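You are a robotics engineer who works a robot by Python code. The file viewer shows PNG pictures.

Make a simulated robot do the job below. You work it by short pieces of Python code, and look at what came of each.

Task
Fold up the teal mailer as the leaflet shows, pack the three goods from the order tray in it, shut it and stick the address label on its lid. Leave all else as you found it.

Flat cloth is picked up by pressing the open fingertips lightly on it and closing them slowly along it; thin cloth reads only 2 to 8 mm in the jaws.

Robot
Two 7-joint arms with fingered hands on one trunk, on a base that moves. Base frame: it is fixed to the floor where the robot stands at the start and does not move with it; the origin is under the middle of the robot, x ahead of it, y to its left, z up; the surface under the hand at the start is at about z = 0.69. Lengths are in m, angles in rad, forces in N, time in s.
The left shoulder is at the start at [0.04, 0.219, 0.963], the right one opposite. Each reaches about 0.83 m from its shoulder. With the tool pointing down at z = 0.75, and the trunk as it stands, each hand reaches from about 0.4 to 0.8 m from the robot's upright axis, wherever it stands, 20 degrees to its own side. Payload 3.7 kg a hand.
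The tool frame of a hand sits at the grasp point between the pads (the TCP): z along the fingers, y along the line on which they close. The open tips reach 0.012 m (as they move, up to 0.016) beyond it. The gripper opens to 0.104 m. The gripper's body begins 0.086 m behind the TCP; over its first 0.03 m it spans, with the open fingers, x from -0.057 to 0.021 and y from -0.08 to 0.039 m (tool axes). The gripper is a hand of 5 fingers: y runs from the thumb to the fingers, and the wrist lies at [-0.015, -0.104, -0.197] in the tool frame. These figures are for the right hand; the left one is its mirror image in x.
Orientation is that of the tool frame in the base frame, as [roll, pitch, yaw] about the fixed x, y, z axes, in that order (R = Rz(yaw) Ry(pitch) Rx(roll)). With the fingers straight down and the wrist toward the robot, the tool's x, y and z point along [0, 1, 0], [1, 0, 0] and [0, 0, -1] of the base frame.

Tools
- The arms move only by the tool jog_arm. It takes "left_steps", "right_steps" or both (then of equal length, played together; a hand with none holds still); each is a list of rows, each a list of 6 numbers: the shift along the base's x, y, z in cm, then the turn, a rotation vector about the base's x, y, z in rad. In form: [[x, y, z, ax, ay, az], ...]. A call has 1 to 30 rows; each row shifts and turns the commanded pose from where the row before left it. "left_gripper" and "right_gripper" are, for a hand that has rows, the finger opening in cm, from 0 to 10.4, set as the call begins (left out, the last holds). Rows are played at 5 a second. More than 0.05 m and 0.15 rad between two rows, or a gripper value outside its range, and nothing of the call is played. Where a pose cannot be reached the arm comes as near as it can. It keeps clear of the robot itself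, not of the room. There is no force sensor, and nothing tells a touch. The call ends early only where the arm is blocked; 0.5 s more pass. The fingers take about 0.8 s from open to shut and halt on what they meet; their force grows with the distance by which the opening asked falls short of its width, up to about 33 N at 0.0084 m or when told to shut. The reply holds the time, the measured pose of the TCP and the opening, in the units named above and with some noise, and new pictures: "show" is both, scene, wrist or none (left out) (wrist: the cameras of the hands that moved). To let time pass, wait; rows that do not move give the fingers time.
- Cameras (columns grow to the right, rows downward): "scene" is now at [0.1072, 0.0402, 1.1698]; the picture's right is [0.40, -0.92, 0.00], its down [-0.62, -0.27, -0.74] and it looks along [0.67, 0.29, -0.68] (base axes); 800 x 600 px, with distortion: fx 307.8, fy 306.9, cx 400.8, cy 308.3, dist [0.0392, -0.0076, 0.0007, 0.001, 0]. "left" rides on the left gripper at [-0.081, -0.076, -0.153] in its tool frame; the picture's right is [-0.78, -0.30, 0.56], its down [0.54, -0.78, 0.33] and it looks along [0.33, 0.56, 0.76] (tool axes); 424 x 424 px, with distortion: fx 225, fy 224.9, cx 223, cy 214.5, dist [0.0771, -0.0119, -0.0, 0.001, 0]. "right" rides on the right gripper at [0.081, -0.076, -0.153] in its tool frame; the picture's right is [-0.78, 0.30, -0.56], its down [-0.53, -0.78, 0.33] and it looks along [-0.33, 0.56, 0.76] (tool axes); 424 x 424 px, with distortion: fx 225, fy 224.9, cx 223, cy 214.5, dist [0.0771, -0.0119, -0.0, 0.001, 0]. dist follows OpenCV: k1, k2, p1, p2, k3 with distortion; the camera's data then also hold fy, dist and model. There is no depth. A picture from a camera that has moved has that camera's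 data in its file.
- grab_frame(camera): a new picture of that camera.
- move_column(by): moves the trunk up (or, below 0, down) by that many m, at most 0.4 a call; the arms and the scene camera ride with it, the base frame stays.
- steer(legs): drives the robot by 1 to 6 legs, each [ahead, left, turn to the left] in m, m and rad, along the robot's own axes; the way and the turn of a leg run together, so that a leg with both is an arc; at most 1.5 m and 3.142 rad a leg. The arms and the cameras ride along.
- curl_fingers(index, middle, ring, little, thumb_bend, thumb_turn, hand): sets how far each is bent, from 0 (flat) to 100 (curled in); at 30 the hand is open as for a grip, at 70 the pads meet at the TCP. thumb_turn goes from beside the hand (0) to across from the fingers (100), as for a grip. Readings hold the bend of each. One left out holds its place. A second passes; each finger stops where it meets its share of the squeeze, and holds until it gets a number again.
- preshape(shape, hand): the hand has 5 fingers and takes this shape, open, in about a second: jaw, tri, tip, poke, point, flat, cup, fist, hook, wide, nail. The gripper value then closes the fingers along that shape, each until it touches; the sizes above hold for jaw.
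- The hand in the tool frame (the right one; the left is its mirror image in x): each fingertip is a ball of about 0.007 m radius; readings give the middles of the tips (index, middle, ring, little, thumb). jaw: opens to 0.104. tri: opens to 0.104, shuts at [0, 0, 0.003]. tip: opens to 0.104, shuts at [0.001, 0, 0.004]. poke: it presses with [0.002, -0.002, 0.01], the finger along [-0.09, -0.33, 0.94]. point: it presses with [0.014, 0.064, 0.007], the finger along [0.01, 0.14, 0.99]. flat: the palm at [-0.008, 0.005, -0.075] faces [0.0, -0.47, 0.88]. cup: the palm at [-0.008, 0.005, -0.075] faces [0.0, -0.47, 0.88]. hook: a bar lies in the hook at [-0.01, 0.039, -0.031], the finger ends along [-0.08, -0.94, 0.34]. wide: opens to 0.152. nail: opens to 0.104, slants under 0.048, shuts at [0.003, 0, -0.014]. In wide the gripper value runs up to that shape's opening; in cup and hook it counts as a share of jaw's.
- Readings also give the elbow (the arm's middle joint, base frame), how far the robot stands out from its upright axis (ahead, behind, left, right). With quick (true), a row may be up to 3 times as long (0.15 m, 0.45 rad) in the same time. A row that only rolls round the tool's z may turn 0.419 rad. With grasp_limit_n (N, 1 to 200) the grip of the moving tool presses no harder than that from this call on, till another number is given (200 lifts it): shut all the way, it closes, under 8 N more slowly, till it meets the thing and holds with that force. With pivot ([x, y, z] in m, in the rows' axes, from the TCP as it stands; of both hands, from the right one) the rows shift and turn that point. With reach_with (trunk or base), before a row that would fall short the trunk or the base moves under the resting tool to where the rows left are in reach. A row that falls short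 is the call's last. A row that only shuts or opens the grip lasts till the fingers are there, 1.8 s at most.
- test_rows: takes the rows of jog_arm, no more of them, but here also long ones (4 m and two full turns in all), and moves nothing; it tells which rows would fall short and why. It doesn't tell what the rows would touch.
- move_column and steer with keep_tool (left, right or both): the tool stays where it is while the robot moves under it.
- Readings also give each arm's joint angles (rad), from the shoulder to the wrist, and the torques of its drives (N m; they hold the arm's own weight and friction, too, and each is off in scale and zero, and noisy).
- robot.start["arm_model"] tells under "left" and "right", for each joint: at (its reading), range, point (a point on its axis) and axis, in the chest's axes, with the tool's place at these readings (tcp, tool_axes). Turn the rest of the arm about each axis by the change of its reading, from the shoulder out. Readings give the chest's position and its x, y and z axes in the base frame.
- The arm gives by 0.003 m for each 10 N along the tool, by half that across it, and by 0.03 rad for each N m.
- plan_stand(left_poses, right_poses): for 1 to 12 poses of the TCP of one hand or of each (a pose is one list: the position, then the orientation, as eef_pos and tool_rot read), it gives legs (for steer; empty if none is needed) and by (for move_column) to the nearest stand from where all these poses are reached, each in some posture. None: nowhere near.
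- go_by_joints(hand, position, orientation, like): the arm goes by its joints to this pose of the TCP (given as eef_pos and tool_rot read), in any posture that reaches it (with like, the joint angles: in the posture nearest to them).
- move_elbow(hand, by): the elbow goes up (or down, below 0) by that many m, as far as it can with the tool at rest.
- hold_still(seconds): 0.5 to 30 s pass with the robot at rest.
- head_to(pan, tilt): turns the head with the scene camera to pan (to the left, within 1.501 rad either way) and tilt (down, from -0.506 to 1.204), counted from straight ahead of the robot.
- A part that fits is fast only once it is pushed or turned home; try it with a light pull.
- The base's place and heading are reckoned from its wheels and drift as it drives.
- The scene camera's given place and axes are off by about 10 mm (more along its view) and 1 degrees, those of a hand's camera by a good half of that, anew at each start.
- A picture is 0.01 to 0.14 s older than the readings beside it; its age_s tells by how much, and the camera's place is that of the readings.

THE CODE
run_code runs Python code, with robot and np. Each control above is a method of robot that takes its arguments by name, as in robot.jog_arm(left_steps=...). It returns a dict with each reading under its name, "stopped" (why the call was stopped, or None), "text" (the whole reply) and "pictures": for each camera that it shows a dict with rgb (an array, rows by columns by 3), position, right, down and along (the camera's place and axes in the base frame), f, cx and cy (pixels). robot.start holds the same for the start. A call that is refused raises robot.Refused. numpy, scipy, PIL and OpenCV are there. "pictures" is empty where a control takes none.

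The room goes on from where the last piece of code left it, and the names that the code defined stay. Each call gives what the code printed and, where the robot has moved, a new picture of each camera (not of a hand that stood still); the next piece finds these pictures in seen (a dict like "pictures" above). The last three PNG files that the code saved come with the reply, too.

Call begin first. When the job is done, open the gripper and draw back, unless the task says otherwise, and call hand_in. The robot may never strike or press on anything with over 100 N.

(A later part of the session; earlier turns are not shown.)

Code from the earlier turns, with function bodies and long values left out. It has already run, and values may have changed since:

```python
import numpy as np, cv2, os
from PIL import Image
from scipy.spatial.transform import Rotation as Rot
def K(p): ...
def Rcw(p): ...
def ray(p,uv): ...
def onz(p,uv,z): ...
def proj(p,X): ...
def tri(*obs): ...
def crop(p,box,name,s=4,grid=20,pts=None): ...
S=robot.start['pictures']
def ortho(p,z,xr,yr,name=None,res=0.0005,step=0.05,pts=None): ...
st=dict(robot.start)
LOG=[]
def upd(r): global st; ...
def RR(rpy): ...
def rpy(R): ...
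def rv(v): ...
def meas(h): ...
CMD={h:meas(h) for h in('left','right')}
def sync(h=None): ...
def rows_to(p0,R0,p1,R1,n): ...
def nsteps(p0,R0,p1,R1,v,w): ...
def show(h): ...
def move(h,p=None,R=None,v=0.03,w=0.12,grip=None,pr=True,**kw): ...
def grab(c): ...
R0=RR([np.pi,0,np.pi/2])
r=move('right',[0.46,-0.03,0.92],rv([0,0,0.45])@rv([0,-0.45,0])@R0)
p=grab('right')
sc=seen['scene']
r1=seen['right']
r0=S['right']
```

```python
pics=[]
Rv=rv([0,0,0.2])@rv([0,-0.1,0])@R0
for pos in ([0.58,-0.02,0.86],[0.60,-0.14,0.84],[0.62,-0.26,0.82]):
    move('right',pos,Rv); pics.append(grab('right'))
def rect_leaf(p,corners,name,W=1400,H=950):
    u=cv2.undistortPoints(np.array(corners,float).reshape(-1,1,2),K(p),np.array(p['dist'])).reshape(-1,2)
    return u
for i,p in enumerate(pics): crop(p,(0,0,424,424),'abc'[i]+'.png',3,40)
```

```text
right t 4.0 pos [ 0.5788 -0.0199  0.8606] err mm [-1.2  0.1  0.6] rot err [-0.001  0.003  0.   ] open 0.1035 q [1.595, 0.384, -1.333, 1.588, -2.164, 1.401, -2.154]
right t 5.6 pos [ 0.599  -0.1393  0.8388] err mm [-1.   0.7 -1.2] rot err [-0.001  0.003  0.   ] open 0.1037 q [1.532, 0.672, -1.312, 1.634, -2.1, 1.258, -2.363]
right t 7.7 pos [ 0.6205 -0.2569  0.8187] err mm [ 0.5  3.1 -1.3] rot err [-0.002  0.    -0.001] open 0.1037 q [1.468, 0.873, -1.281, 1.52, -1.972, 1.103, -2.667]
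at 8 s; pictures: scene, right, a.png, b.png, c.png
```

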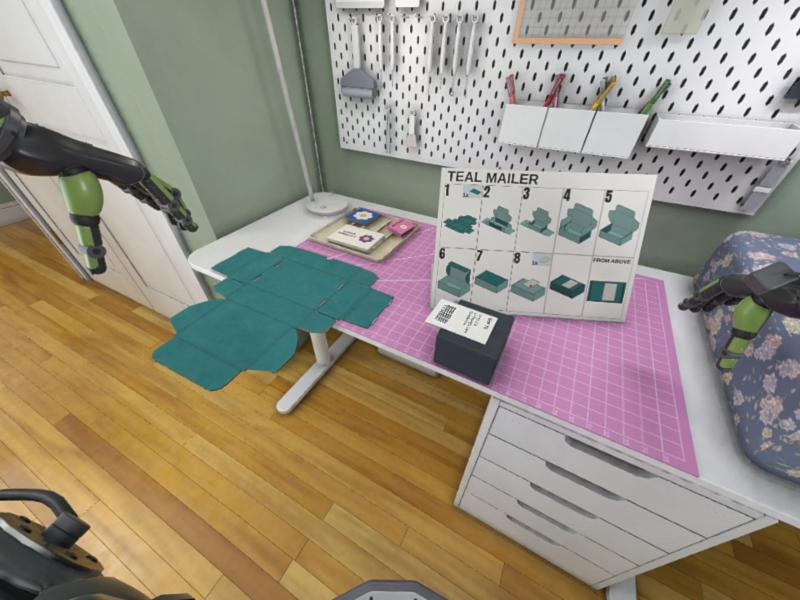

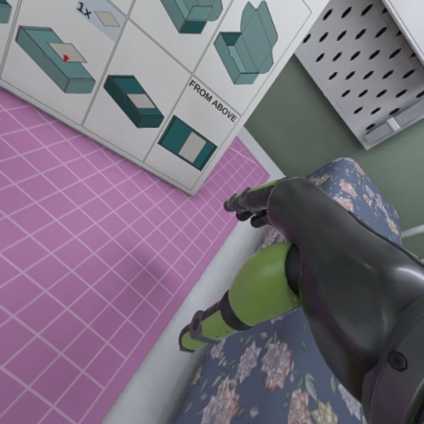

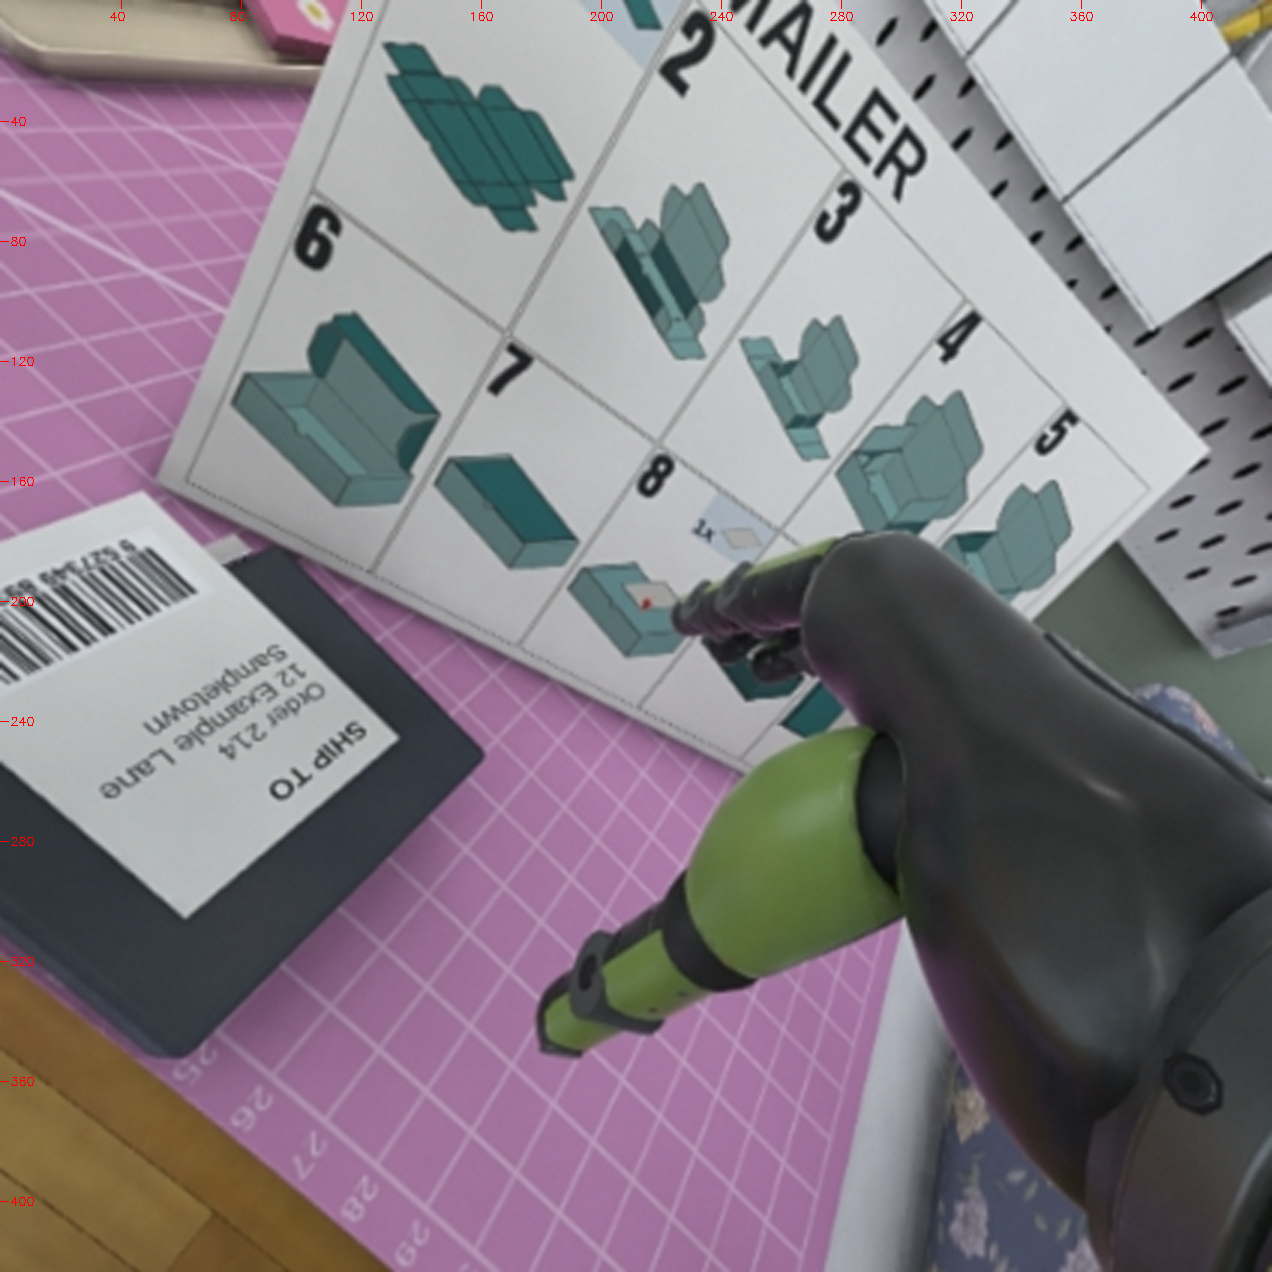

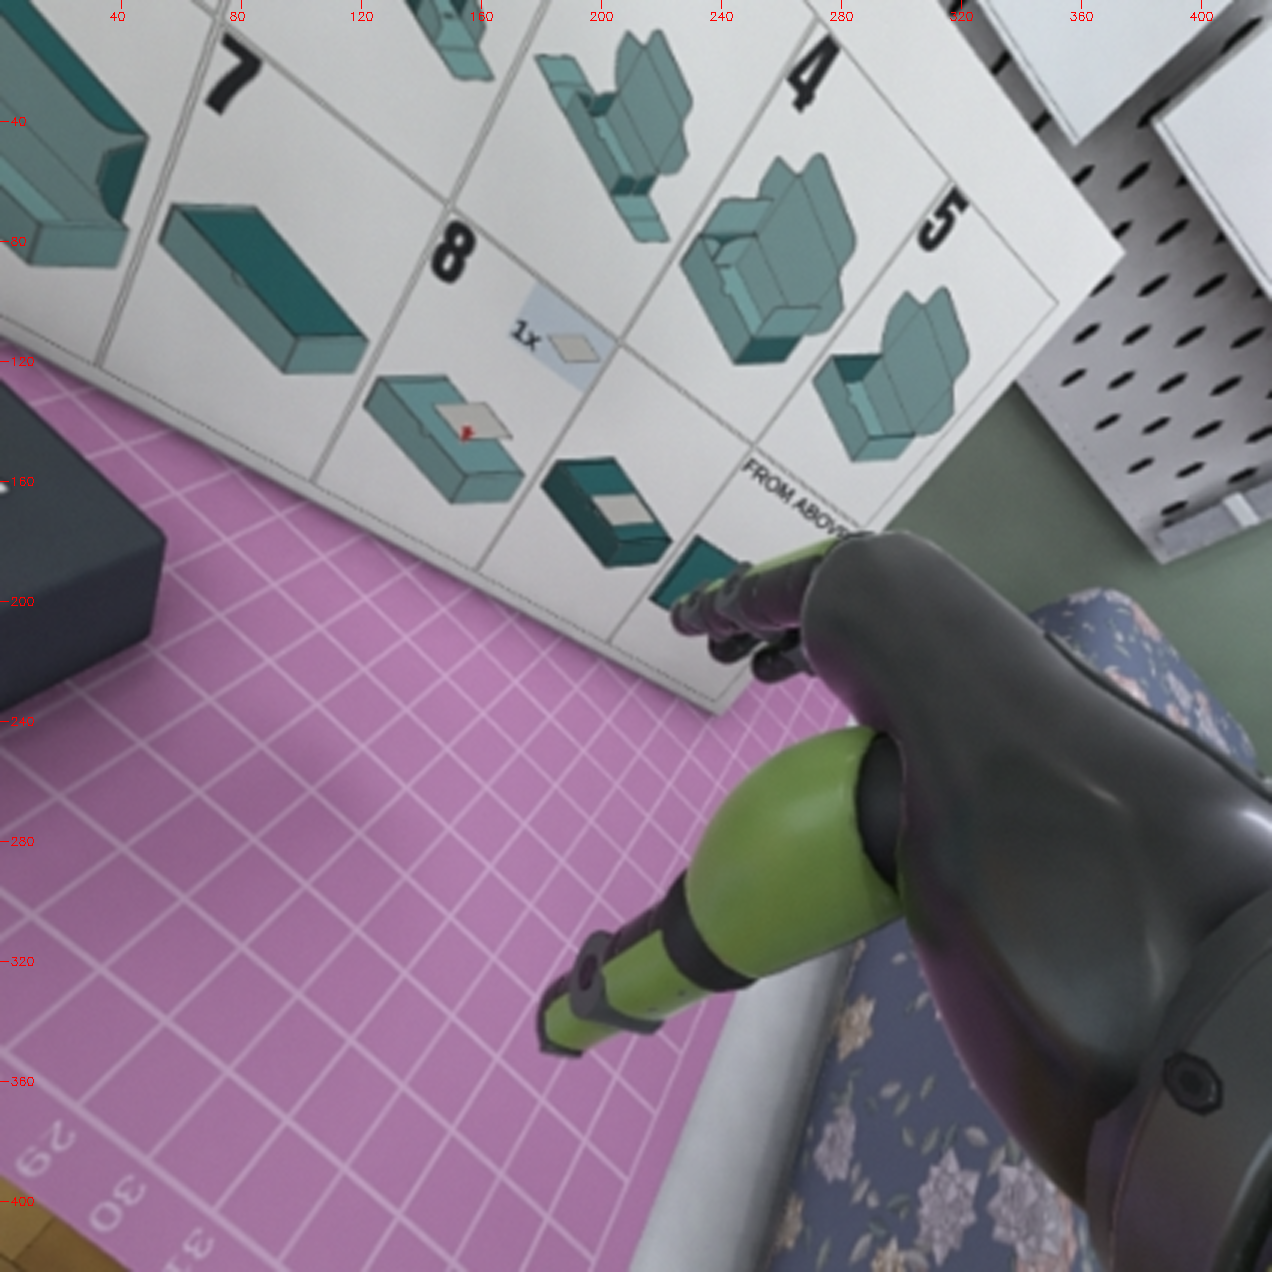

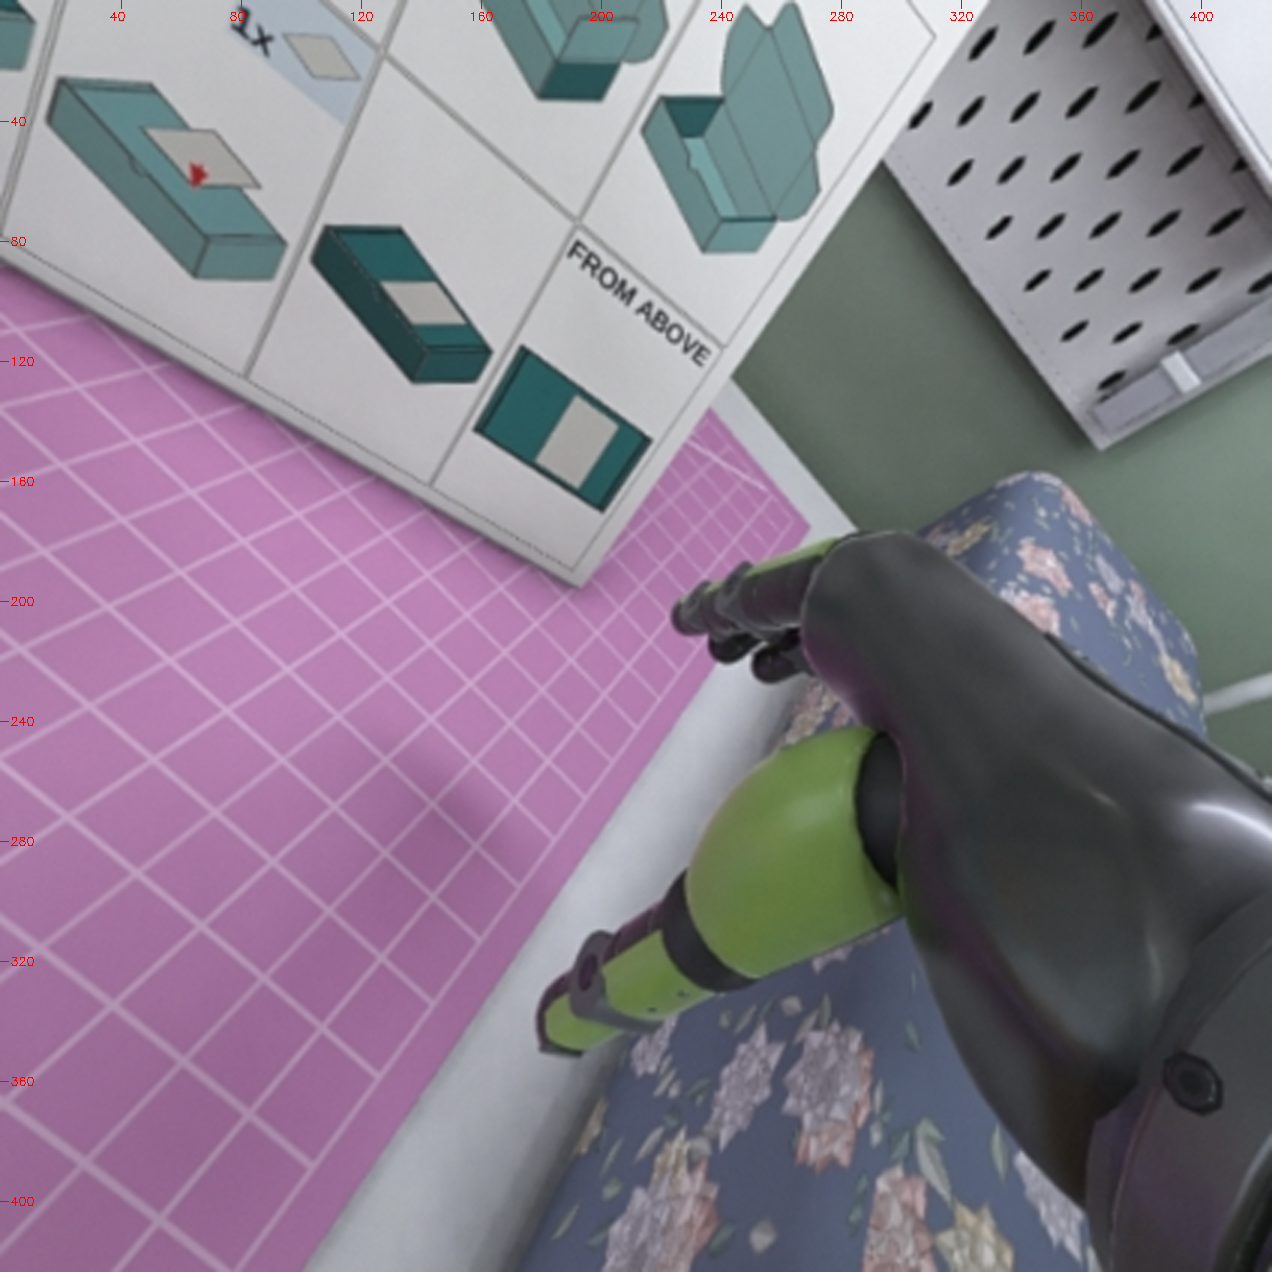

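```python
def rect_plane(p,uv,xy,box,scale):
    n=cv2.undistortPoints(np.array(uv,float).reshape(-1,1,2),K(p),np.array(p['dist'])).reshape(-1,2)
    H,_=cv2.findHomography(np.array(xy,float),n)
    xs=np.arange(box[0],box[2],1/scale); ys=np.arange(box[1],box[3],1/scale)
    X,Y=np.meshgrid(xs,ys)
    q=np.stack([X,Y,np.ones_like(X)],-1)@H.T
    x=q[...,0]/q[...,2];y=q[...,1]/q[...,2];r2=x*x+y*y
    k1,k2,p1,p2,k3=p['dist'];f=1+k1*r2+k2*r2*r2
    u=(x*f+2*p1*x*y+p2*(r2+2*x*x))*p['f']+p['cx']; v=(y*f+p1*(r2+2*y*y)+2*p2*x*y)*p['fy']+p['cy']
    return cv2.remap(p['rgb'],u.astype(np.float32),v.astype(np.float32),cv2.INTER_CUBIC)
ch=1.55
a=rect_plane(pics[0],np.array([(186,482),(313,189),(843,175),(1149,488),(640,708),(508,332)])/3-.33,[(0,2*ch),(0,ch),(2,0),(5,0),(3,2*ch),(1,ch)],(-0.05,0,3,2*ch),420)
b=rect_plane(pics[1],np.array([(98,368),(450,205),(950,184),(1058,302),(712,702),(620,342)])/3-.33,[(1,2*ch),(2,ch),(4,0),(5,0),(5,2*ch),(3,ch)],(2,0,5,2*ch),420)
c=rect_plane(pics[2],np.array([(247,377),(383,54),(578,221),(723,347),(575,570),(431,485)])/3-.33,[(3,2*ch),(3,ch),(4,ch),(5,ch),(5,2*ch),(4,2*ch)],(2,ch,5.05,2*ch),480)
for n,i in zip('abc',(a,b,c)): Image.fromarray(i).save(n+'.png')
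```

```text
at 8 s; pictures: a.png, b.png, c.png
```

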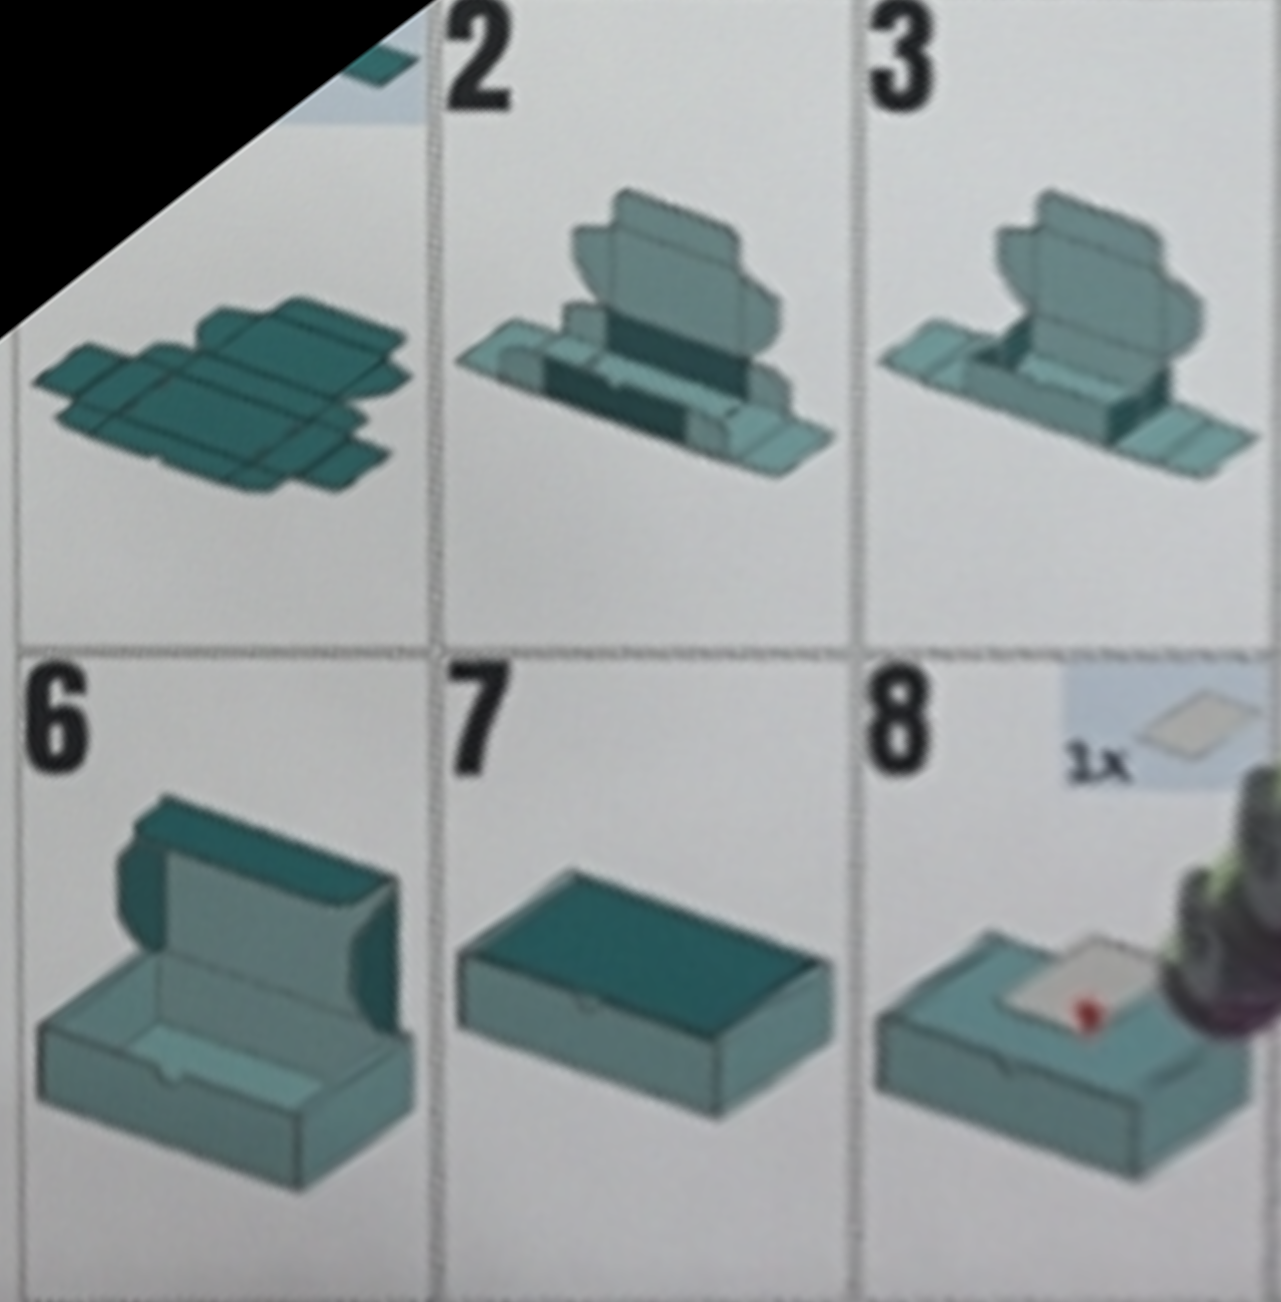

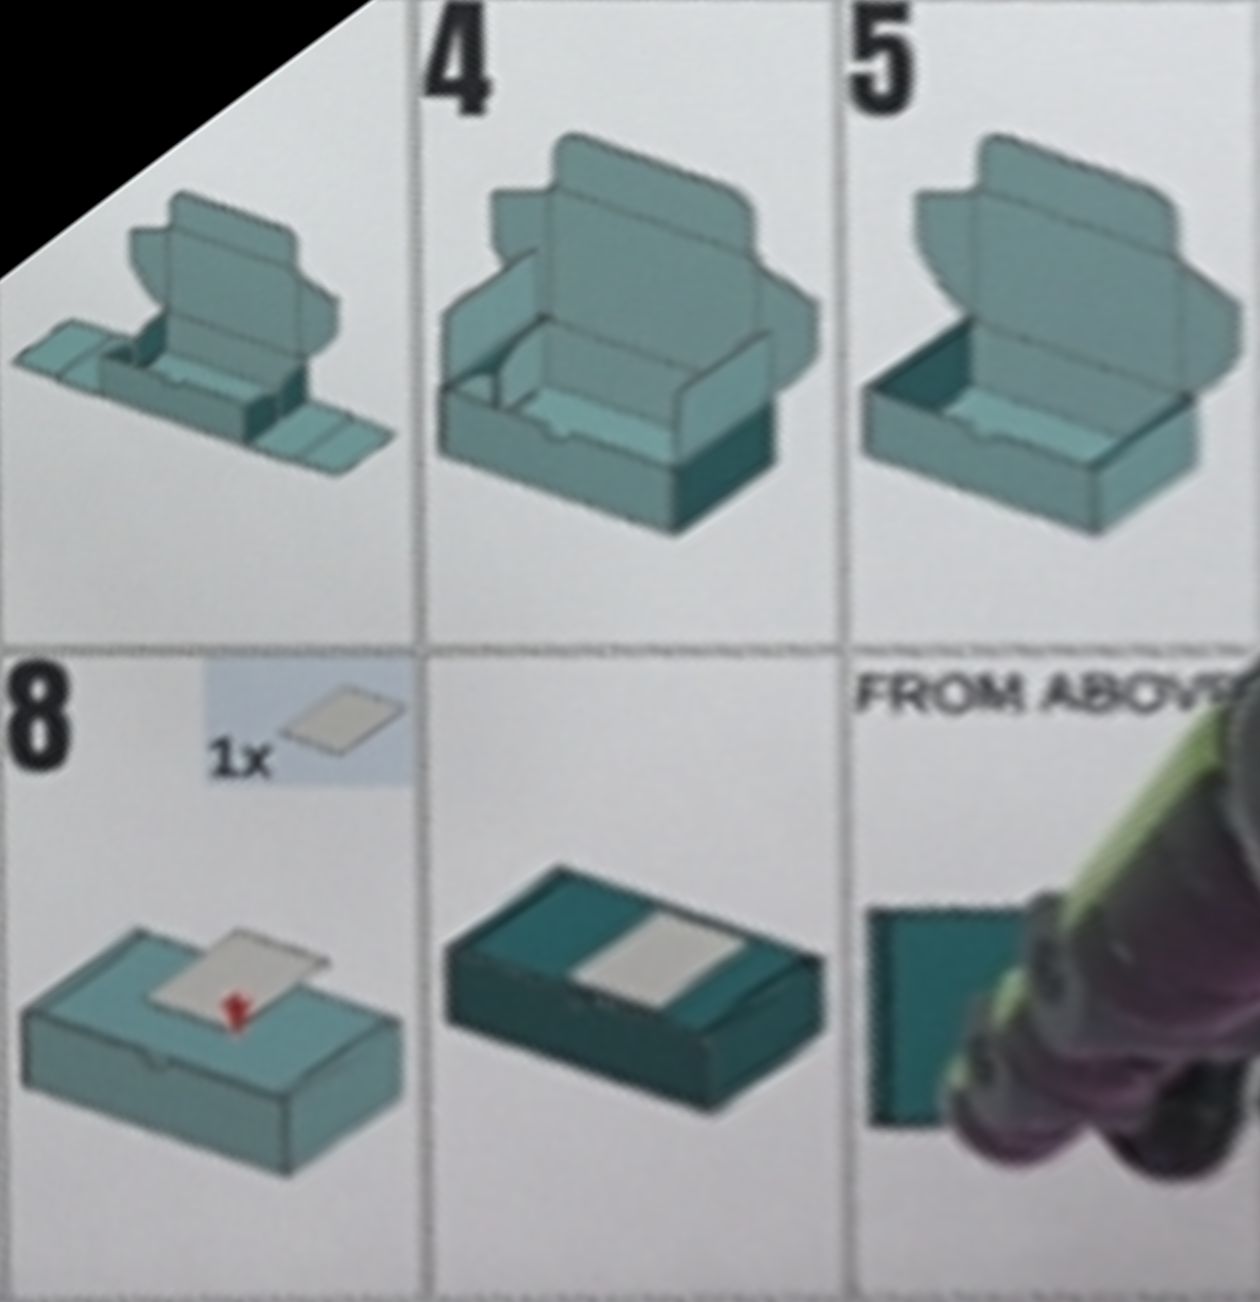

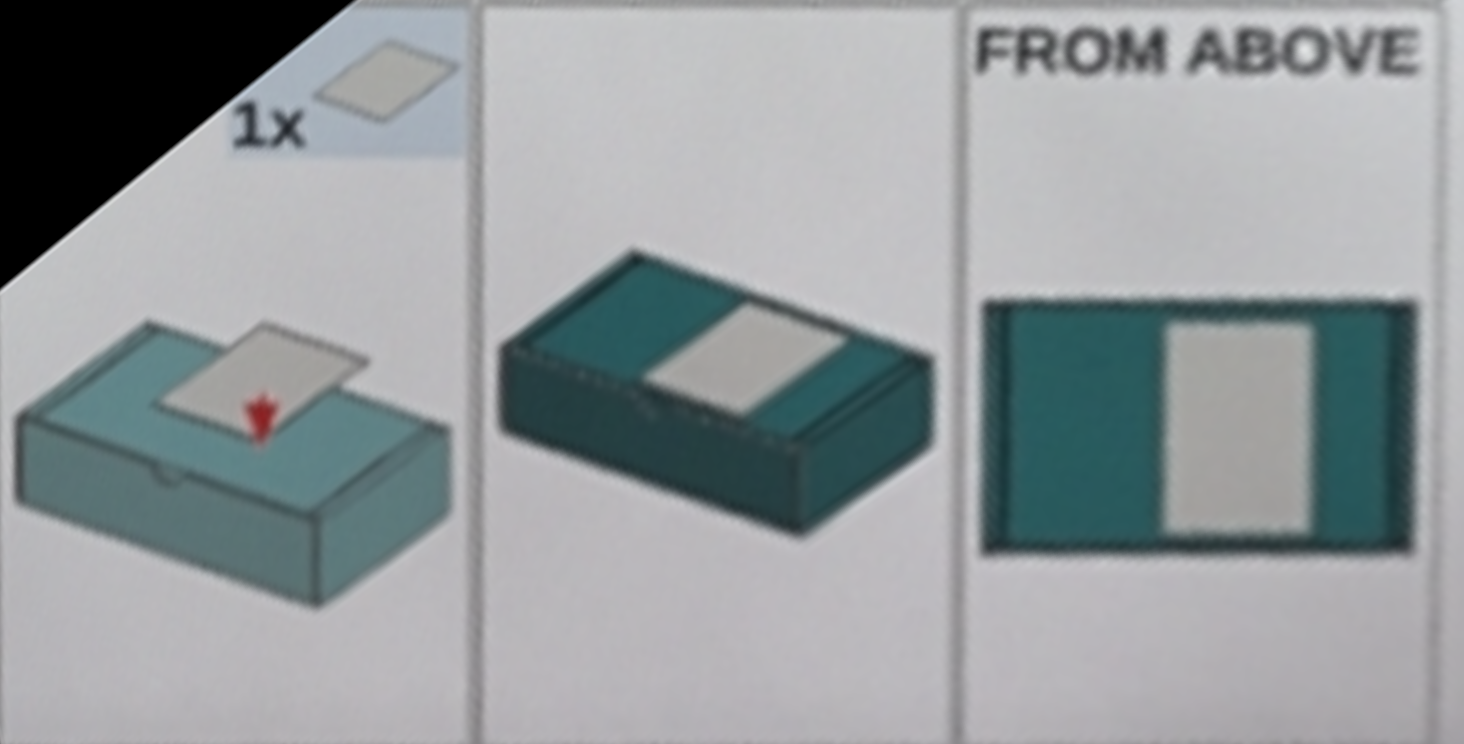

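```python
move('right',[0.45,-0.15,0.95],R0)
outs=[]
for pan,tilt in [(1.2,0.8),(0.5,1.2),(-0.6,0.9)]:
    r=upd(robot.head_to(pan=pan,tilt=tilt)); outs.append(r['pictures']['scene'])
for n,p in zip('abc',outs): Image.fromarray(p['rgb']).save(n+'.png')
r=upd(robot.head_to(pan=0.7,tilt=0.75))
print(onz(S['scene'],[(283,410)],0.02), onz(S['scene'],[(456,505)],0.0), onz(S['scene'],[(190,258),(325,193)],0.69))
```

```text
right t 10.1 pos [ 0.4478 -0.1497  0.9507] err mm [-2.2  0.3  0.7] rot err [-0.001 -0.004  0.   ] open 0.1037 q [1.799, 0.759, -1.178, 2.025, -1.806, 1.782, -1.963]
[[0.5063 0.7295 0.02  ]] [[ 0.4699 -0.0008  0.    ]] [[0.5403 0.8587 0.69  ]
 [1.0686 0.7757 0.69  ]]
at 17 s; pictures: scene, right, a.png, b.png, c.png
```

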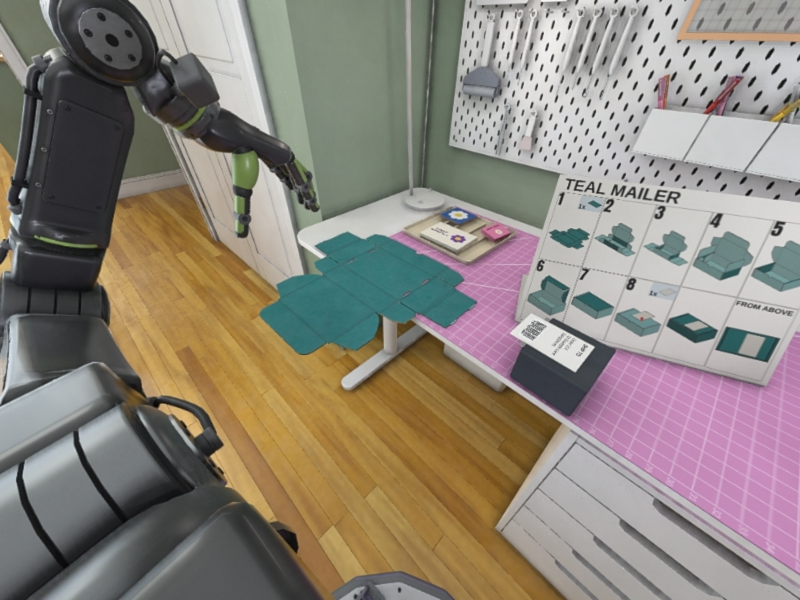

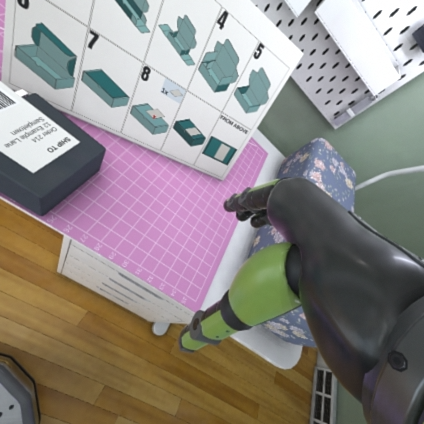

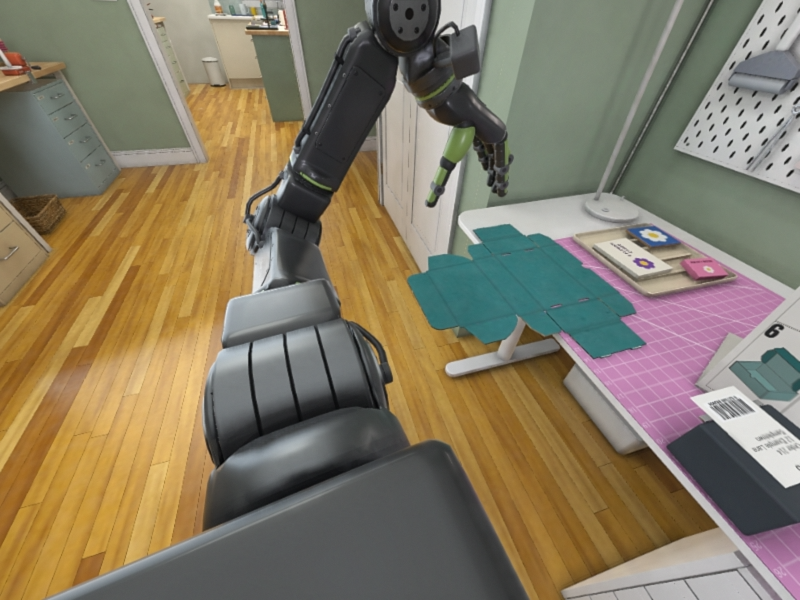

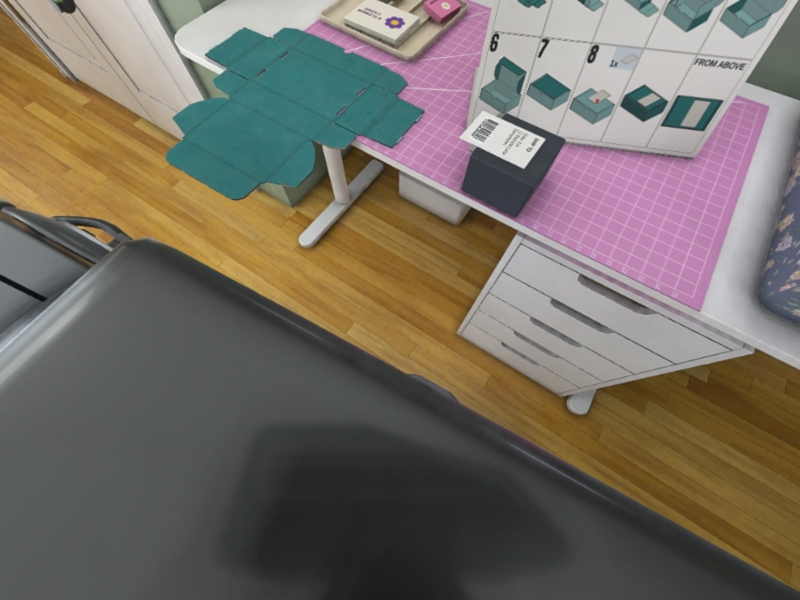

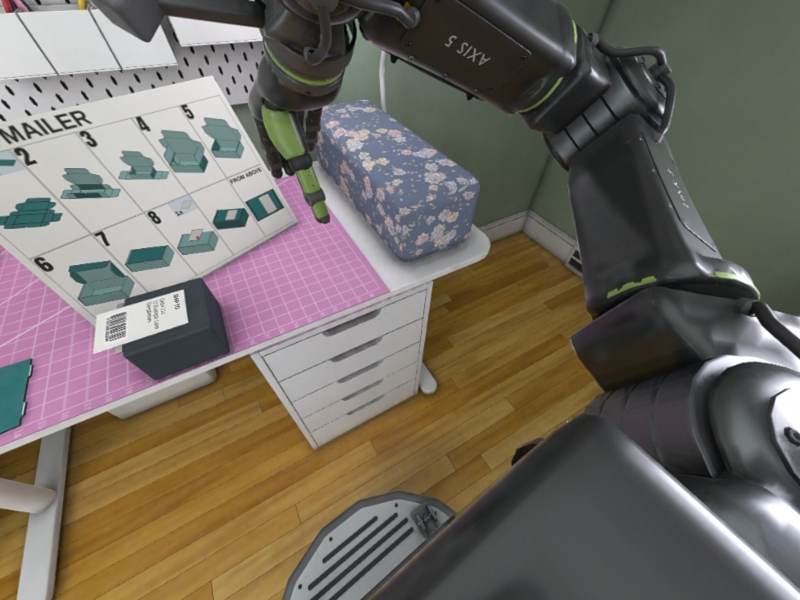

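```python
r=upd(robot.move_column(by=0.10)); sync()
print(st['left_eef_pos'],st['right_eef_pos'],st['chest position'])
move('left',[0.42,0.28,1.0],R0); move('right',[0.42,-0.28,1.0],R0)
print(st['left_elbow'],st['right_elbow'],st['stands out'])
r=upd(robot.steer(legs=[[0.0,0.56,-0.06]])); sync()
print(r['text'])
r=upd(robot.head_to(pan=0.0,tilt=0.8))
```

```text
[0.3219, 0.4807, 1.0511] [0.4486, -0.1488, 1.0488] [-0.0002, 0.0016, 1.063]
left t 21.3 pos [0.4195 0.2777 1.0027] err mm [-0.5 -2.3  2.7] rot err [-0.001  0.002 -0.001] open 0.1036 q [-0.347, 2.021, 0.675, 2.185, 1.566, -1.136, 0.956]
right t 22.9 pos [ 0.4197 -0.2802  0.9991] err mm [-0.3 -0.2 -0.9] rot err [ 0.007  0.001 -0.005] open 0.1037 q [1.623, 1.246, -1.107, 2.192, -1.775, 1.59, -2.232]
[0.1054, 0.5008, 1.1959] [0.1573, -0.5157, 1.0773] [0.496, 0.399, 0.576, 0.585]
t: 26.4
left_eef_pos: [0.4481, 0.8194, 1.0033]
left_tool_rot: [-3.14, 0.001, 1.52]
left_opening: 0.1036
left_shape: jaw
left_bend: [30.0, 30.0, 30.0, 30.0, 30.0, 97.0]
left_fingertips: [[-0.0057, 0.0574, 0.0026], [0.0117, 0.0589, 0.0038], [0.0285, 0.0604, -0.0002], [0.0425, 0.0568, -0.0186], [0.0, -0.0581, 0.0017]]
left_joint angles: [-0.346, 2.021, 0.675, 2.187, 1.567, -1.138, 0.956]
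left_joint torques: [7.6, 6.2, 4.9, -3.94, -0.58, 0.24, 0.02]
left_elbow: [0.1482, 1.0611, 1.1961]
right_eef_pos: [0.4184, 0.2622, 0.999]
right_tool_rot: [-3.141, -0.007, 1.513]
right_opening: 0.1037
right_shape: jaw
right_bend: [30.0, 30.0, 30.0, 30.0, 30.0, 97.0]
right_fingertips: [[0.0054, 0.0577, 0.0033], [-0.0112, 0.0591, 0.0038], [-0.028, 0.0586, 0.0002], [-0.0426, 0.0576, -0.0193], [-0.0008, -0.0589, 0.0021]]
right_joint angles: [1.623, 1.244, -1.107, 2.192, -1.777, 1.592, -2.231]
right_joint torques: [9.16, -1.09, 5.91, -0.93, -0.61, -0.5, 0.06]
right_elbow: [0.1454, 0.0471, 1.0801]
trunk travel left (down, up): [-0.3, 0.172]
robot x, y, heading: [0.0149, 0.5674, -0.054]
stands out: [0.496, 0.399, 0.575, 0.586]
chest position: [0.0157, 0.5643, 1.0617]
chest axes: [[0.9986, -0.052, -0.0006], [0.052, 0.9986, 0.001], [0.0005, -0.001, 1.0]]
head pan, tilt: [0.7, 0.752]
at 28 s; pictures: scene, right, left
```

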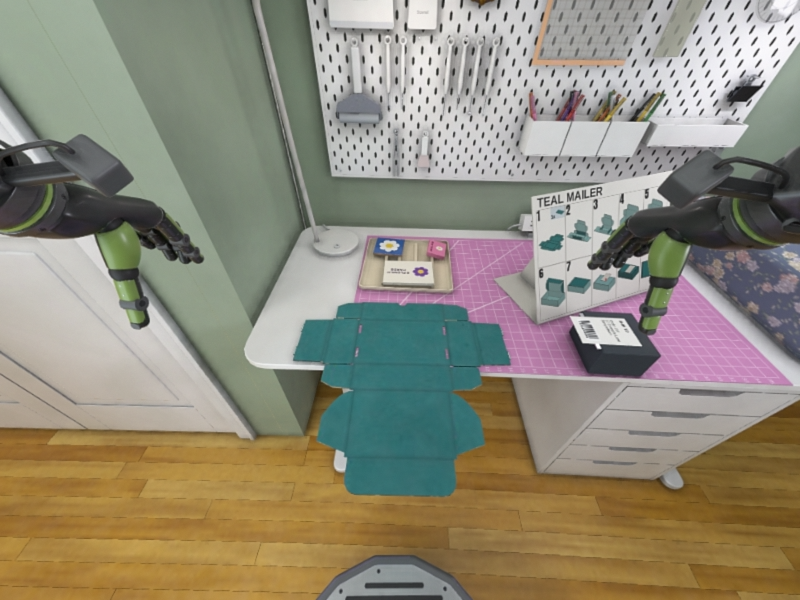

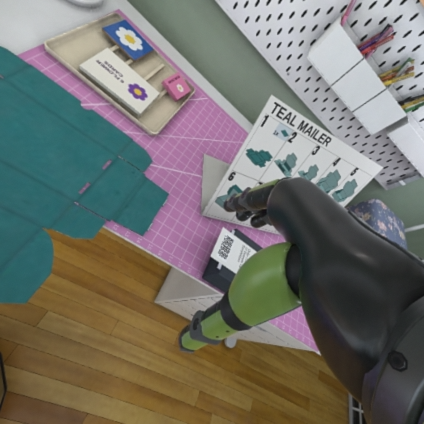

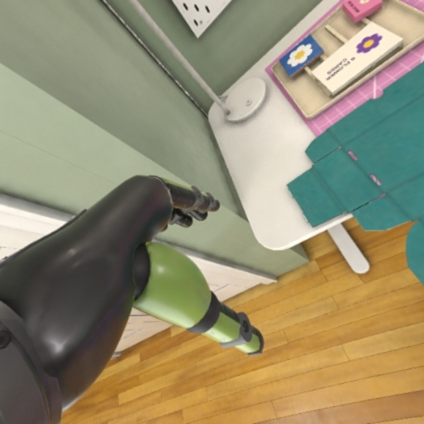

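```python
CAL=[]
def snap(c):
    p=grab(c); CAL.append(LOG[-1]); return p
def Rt(yaw=0,pitch=0,roll=0):  # yaw about z, pitch>0 : fingers swing forward, roll>0: fingers swing to the left (before yaw)
    return rv([0,0,yaw])@rv([0,-pitch,0])@rv([roll,0,0])@R0
snap('scene')
for pan,tilt in [(0.3,0.8),(-0.35,0.7),(0,0.55),(0,0.95),(0,0.8)]:
    upd(robot.head_to(pan=pan,tilt=tilt)); robot.hold_still(seconds=0.5); snap('scene')
for pos,R in [([0.50,0.40,0.92],Rt(0)),([0.58,0.34,0.85],Rt(0.3)),([0.52,0.40,0.85],Rt(0.7,0.1)),([0.60,0.42,0.84],Rt(1.1,0,-0.1)),([0.66,0.42,0.86],Rt(0.4,0.1)),([0.52,0.52,0.88],Rt(0.2,0.3)),([0.50,0.28,0.88],Rt(0.5,-0.2)),([0.44,0.26,0.98],Rt(0))]:
    move('right',pos,R); robot.hold_still(seconds=0.5); snap('right')
```

```text
right t 38.4 pos [0.5009 0.3991 0.9196] err mm [ 0.9 -0.9 -0.4] rot err [-0.    -0.001 -0.004] open 0.1037 q [1.492, 0.768, -1.285, 2.025, -2.117, 1.545, -2.002]
right t 40.5 pos [0.5807 0.339  0.8519] err mm [ 0.7 -1.   1.9] rot err [-0.006 -0.002 -0.002] open 0.1037 q [1.36, 0.829, -1.307, 1.651, -2.002, 1.107, -2.646]
right t 42.2 pos [0.5215 0.4023 0.8522] err mm [1.5 2.3 2.2] rot err [-0.004 -0.004  0.003] open 0.1037 q [1.292, 0.901, -1.286, 1.876, -1.88, 0.948, -2.911]
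right t 43.6 pos [0.5361 0.4054 0.8488] err mm [-63.9 -14.6   8.8] rot err [ 0.114  0.012 -0.323] open 0.1037 q [1.525, 0.867, -1.588, 1.784, -1.721, 0.801, -3.009]
right t 45.9 pos [0.5935 0.4066 0.8673] err mm [-66.5 -13.4   7.3] rot err [ 0.114 -0.02  -0.321] open 0.1037 q [1.506, 0.742, -1.546, 1.754, -2.248, 1.025, -2.035]
right t 48.2 pos [0.456  0.5059 0.8882] err mm [-64.  -14.1   8.2] rot err [ 0.165 -0.028 -0.297] open 0.1037 q [1.484, 0.524, -1.587, 2.323, -2.655, 1.714, -1.293]
right t 51.1 pos [0.4334 0.2646 0.8892] err mm [-66.6 -15.4   9.2] rot err [ 0.025 -0.061 -0.334] open 0.1037 q [1.606, 1.267, -1.471, 2.108, -1.794, 1.264, -2.484]
right t 53.1 pos [0.3717 0.2471 0.9874] err mm [-68.3 -12.9   7.4] rot err [ 0.062 -0.067 -0.333] open 0.1037 q [1.773, 1.421, -1.278, 2.424, -1.836, 1.6, -1.881]
at 54 s; pictures: scene, right
```

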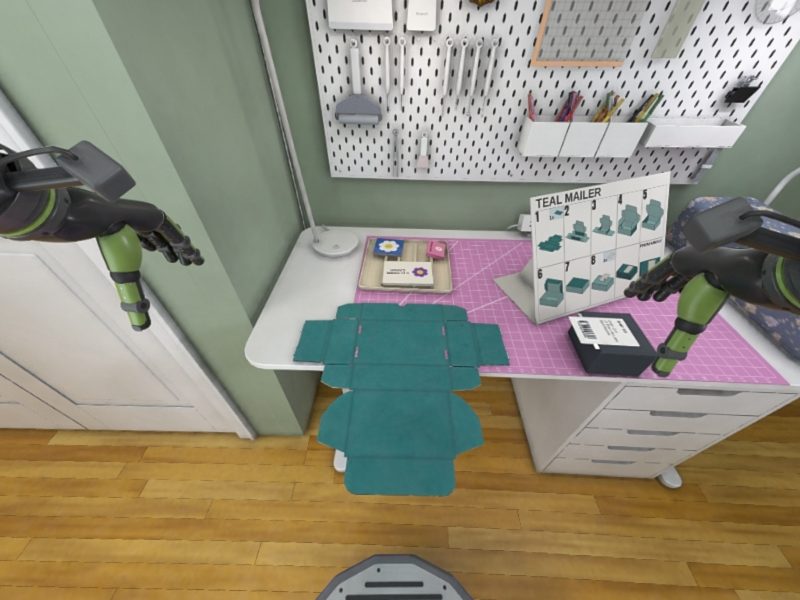

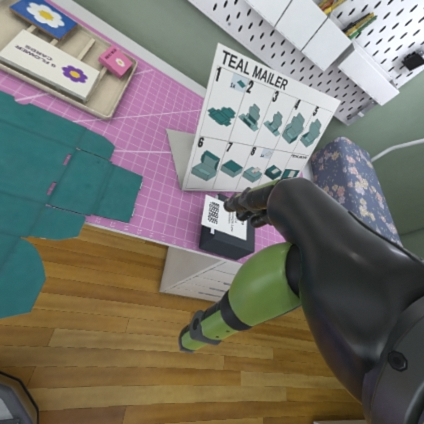

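```python
for pos,R in [([0.50,0.66,0.92],Rt(0)),([0.58,0.66,0.85],Rt(-0.3)),([0.52,0.62,0.85],Rt(-0.7,0.1)),([0.58,0.54,0.84],Rt(-1.0,0,0.1)),([0.66,0.56,0.86],Rt(-0.4,0.1)),([0.54,0.48,0.88],Rt(-0.2,0.3)),([0.50,0.72,0.88],Rt(-0.5,-0.2)),([0.44,0.78,0.98],Rt(0))]:
    move('left',pos,R); robot.hold_still(seconds=0.5); snap('left'); print(st['left_elbow'])
def mont(ims,cols,name):
    h=max(i.shape[0] for i in ims); w=max(i.shape[1] for i in ims); rows=(len(ims)+cols-1)//cols
    M=np.zeros((rows*h,cols*w,3),np.uint8)
    for k,i in enumerate(ims): M[k//cols*h:k//cols*h+i.shape[0],k%cols*w:k%cols*w+i.shape[1]]=i
    Image.fromarray(M).save(name)
mont([p['rgb'] for c,p,s in CAL if c=='right'],4,'a.png'); mont([p['rgb'] for c,p,s in CAL if c=='left'],4,'b.png')
```

```text
left t 55.5 pos [0.5019 0.6588 0.9197] err mm [ 1.9 -1.2 -0.3] rot err [-0.004 -0.001 -0.003] open 0.1036 q [-0.908, 2.566, 0.956, 2.056, 1.272, -1.065, 1.599]
[0.2963, 0.9277, 1.2304]
left t 57.2 pos [0.5799 0.6617 0.8491] err mm [-0.1  1.7 -0.9] rot err [ 0.004  0.003 -0.002] open 0.1036 q [-1.147, 2.569, 0.92, 1.738, 1.237, -0.73, 1.131]
[0.3321, 0.9265, 1.1671]
left t 59.4 pos [0.522  0.6217 0.8462] err mm [ 2.   1.7 -3.8] rot err [-0.002 -0.003 -0.002] open 0.1036 q [-1.166, 2.473, 0.935, 1.946, 1.07, -0.531, 0.977]
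[0.3182, 0.9539, 1.1582]
left t 60.8 pos [0.5347 0.6061 0.8478] err mm [-45.3  66.1   7.8] rot err [-0.105  0.004  0.227] open 0.1036 q [-1.157, 2.56, 0.925, 1.852, 1.222, -0.492, 0.813]
[0.33, 0.9285, 1.1664]
left t 62.0 pos [0.5534 0.6113 0.8532] err mm [-106.6   51.3   -6.8] rot err [-0.004 -0.002 -0.222] open 0.1036 q [-1.164, 2.559, 0.937, 1.829, 1.131, -0.539, 1.007]
[0.3276, 0.9298, 1.1611]
left t 63.3 pos [0.5276 0.5958 0.8574] err mm [-12.4 115.8 -22.6] rot err [ 0.067  0.143 -0.385] open 0.1036 q [-1.169, 2.555, 0.976, 1.963, 0.902, -0.654, 1.274]
[0.3293, 0.9308, 1.1622]
left t 66.1 pos [0.4889 0.8402 0.8598] err mm [-11.1 120.2 -20.2] rot err [-0.057  0.205 -0.356] open 0.1036 q [-0.979, 2.199, 0.724, 1.607, 2.225, -0.993, -0.447]
[0.2511, 1.0217, 1.165]
left t 68.1 pos [0.4287 0.8994 0.958 ] err mm [-11.3 119.4 -22. ] rot err [-0.076  0.15  -0.376] open 0.1036 q [-0.286, 1.698, 0.538, 1.988, 1.787, -1.223, 0.199]
[0.1138, 1.0917, 1.1124]
at 69 s; pictures: scene, left, a.png, b.png
```

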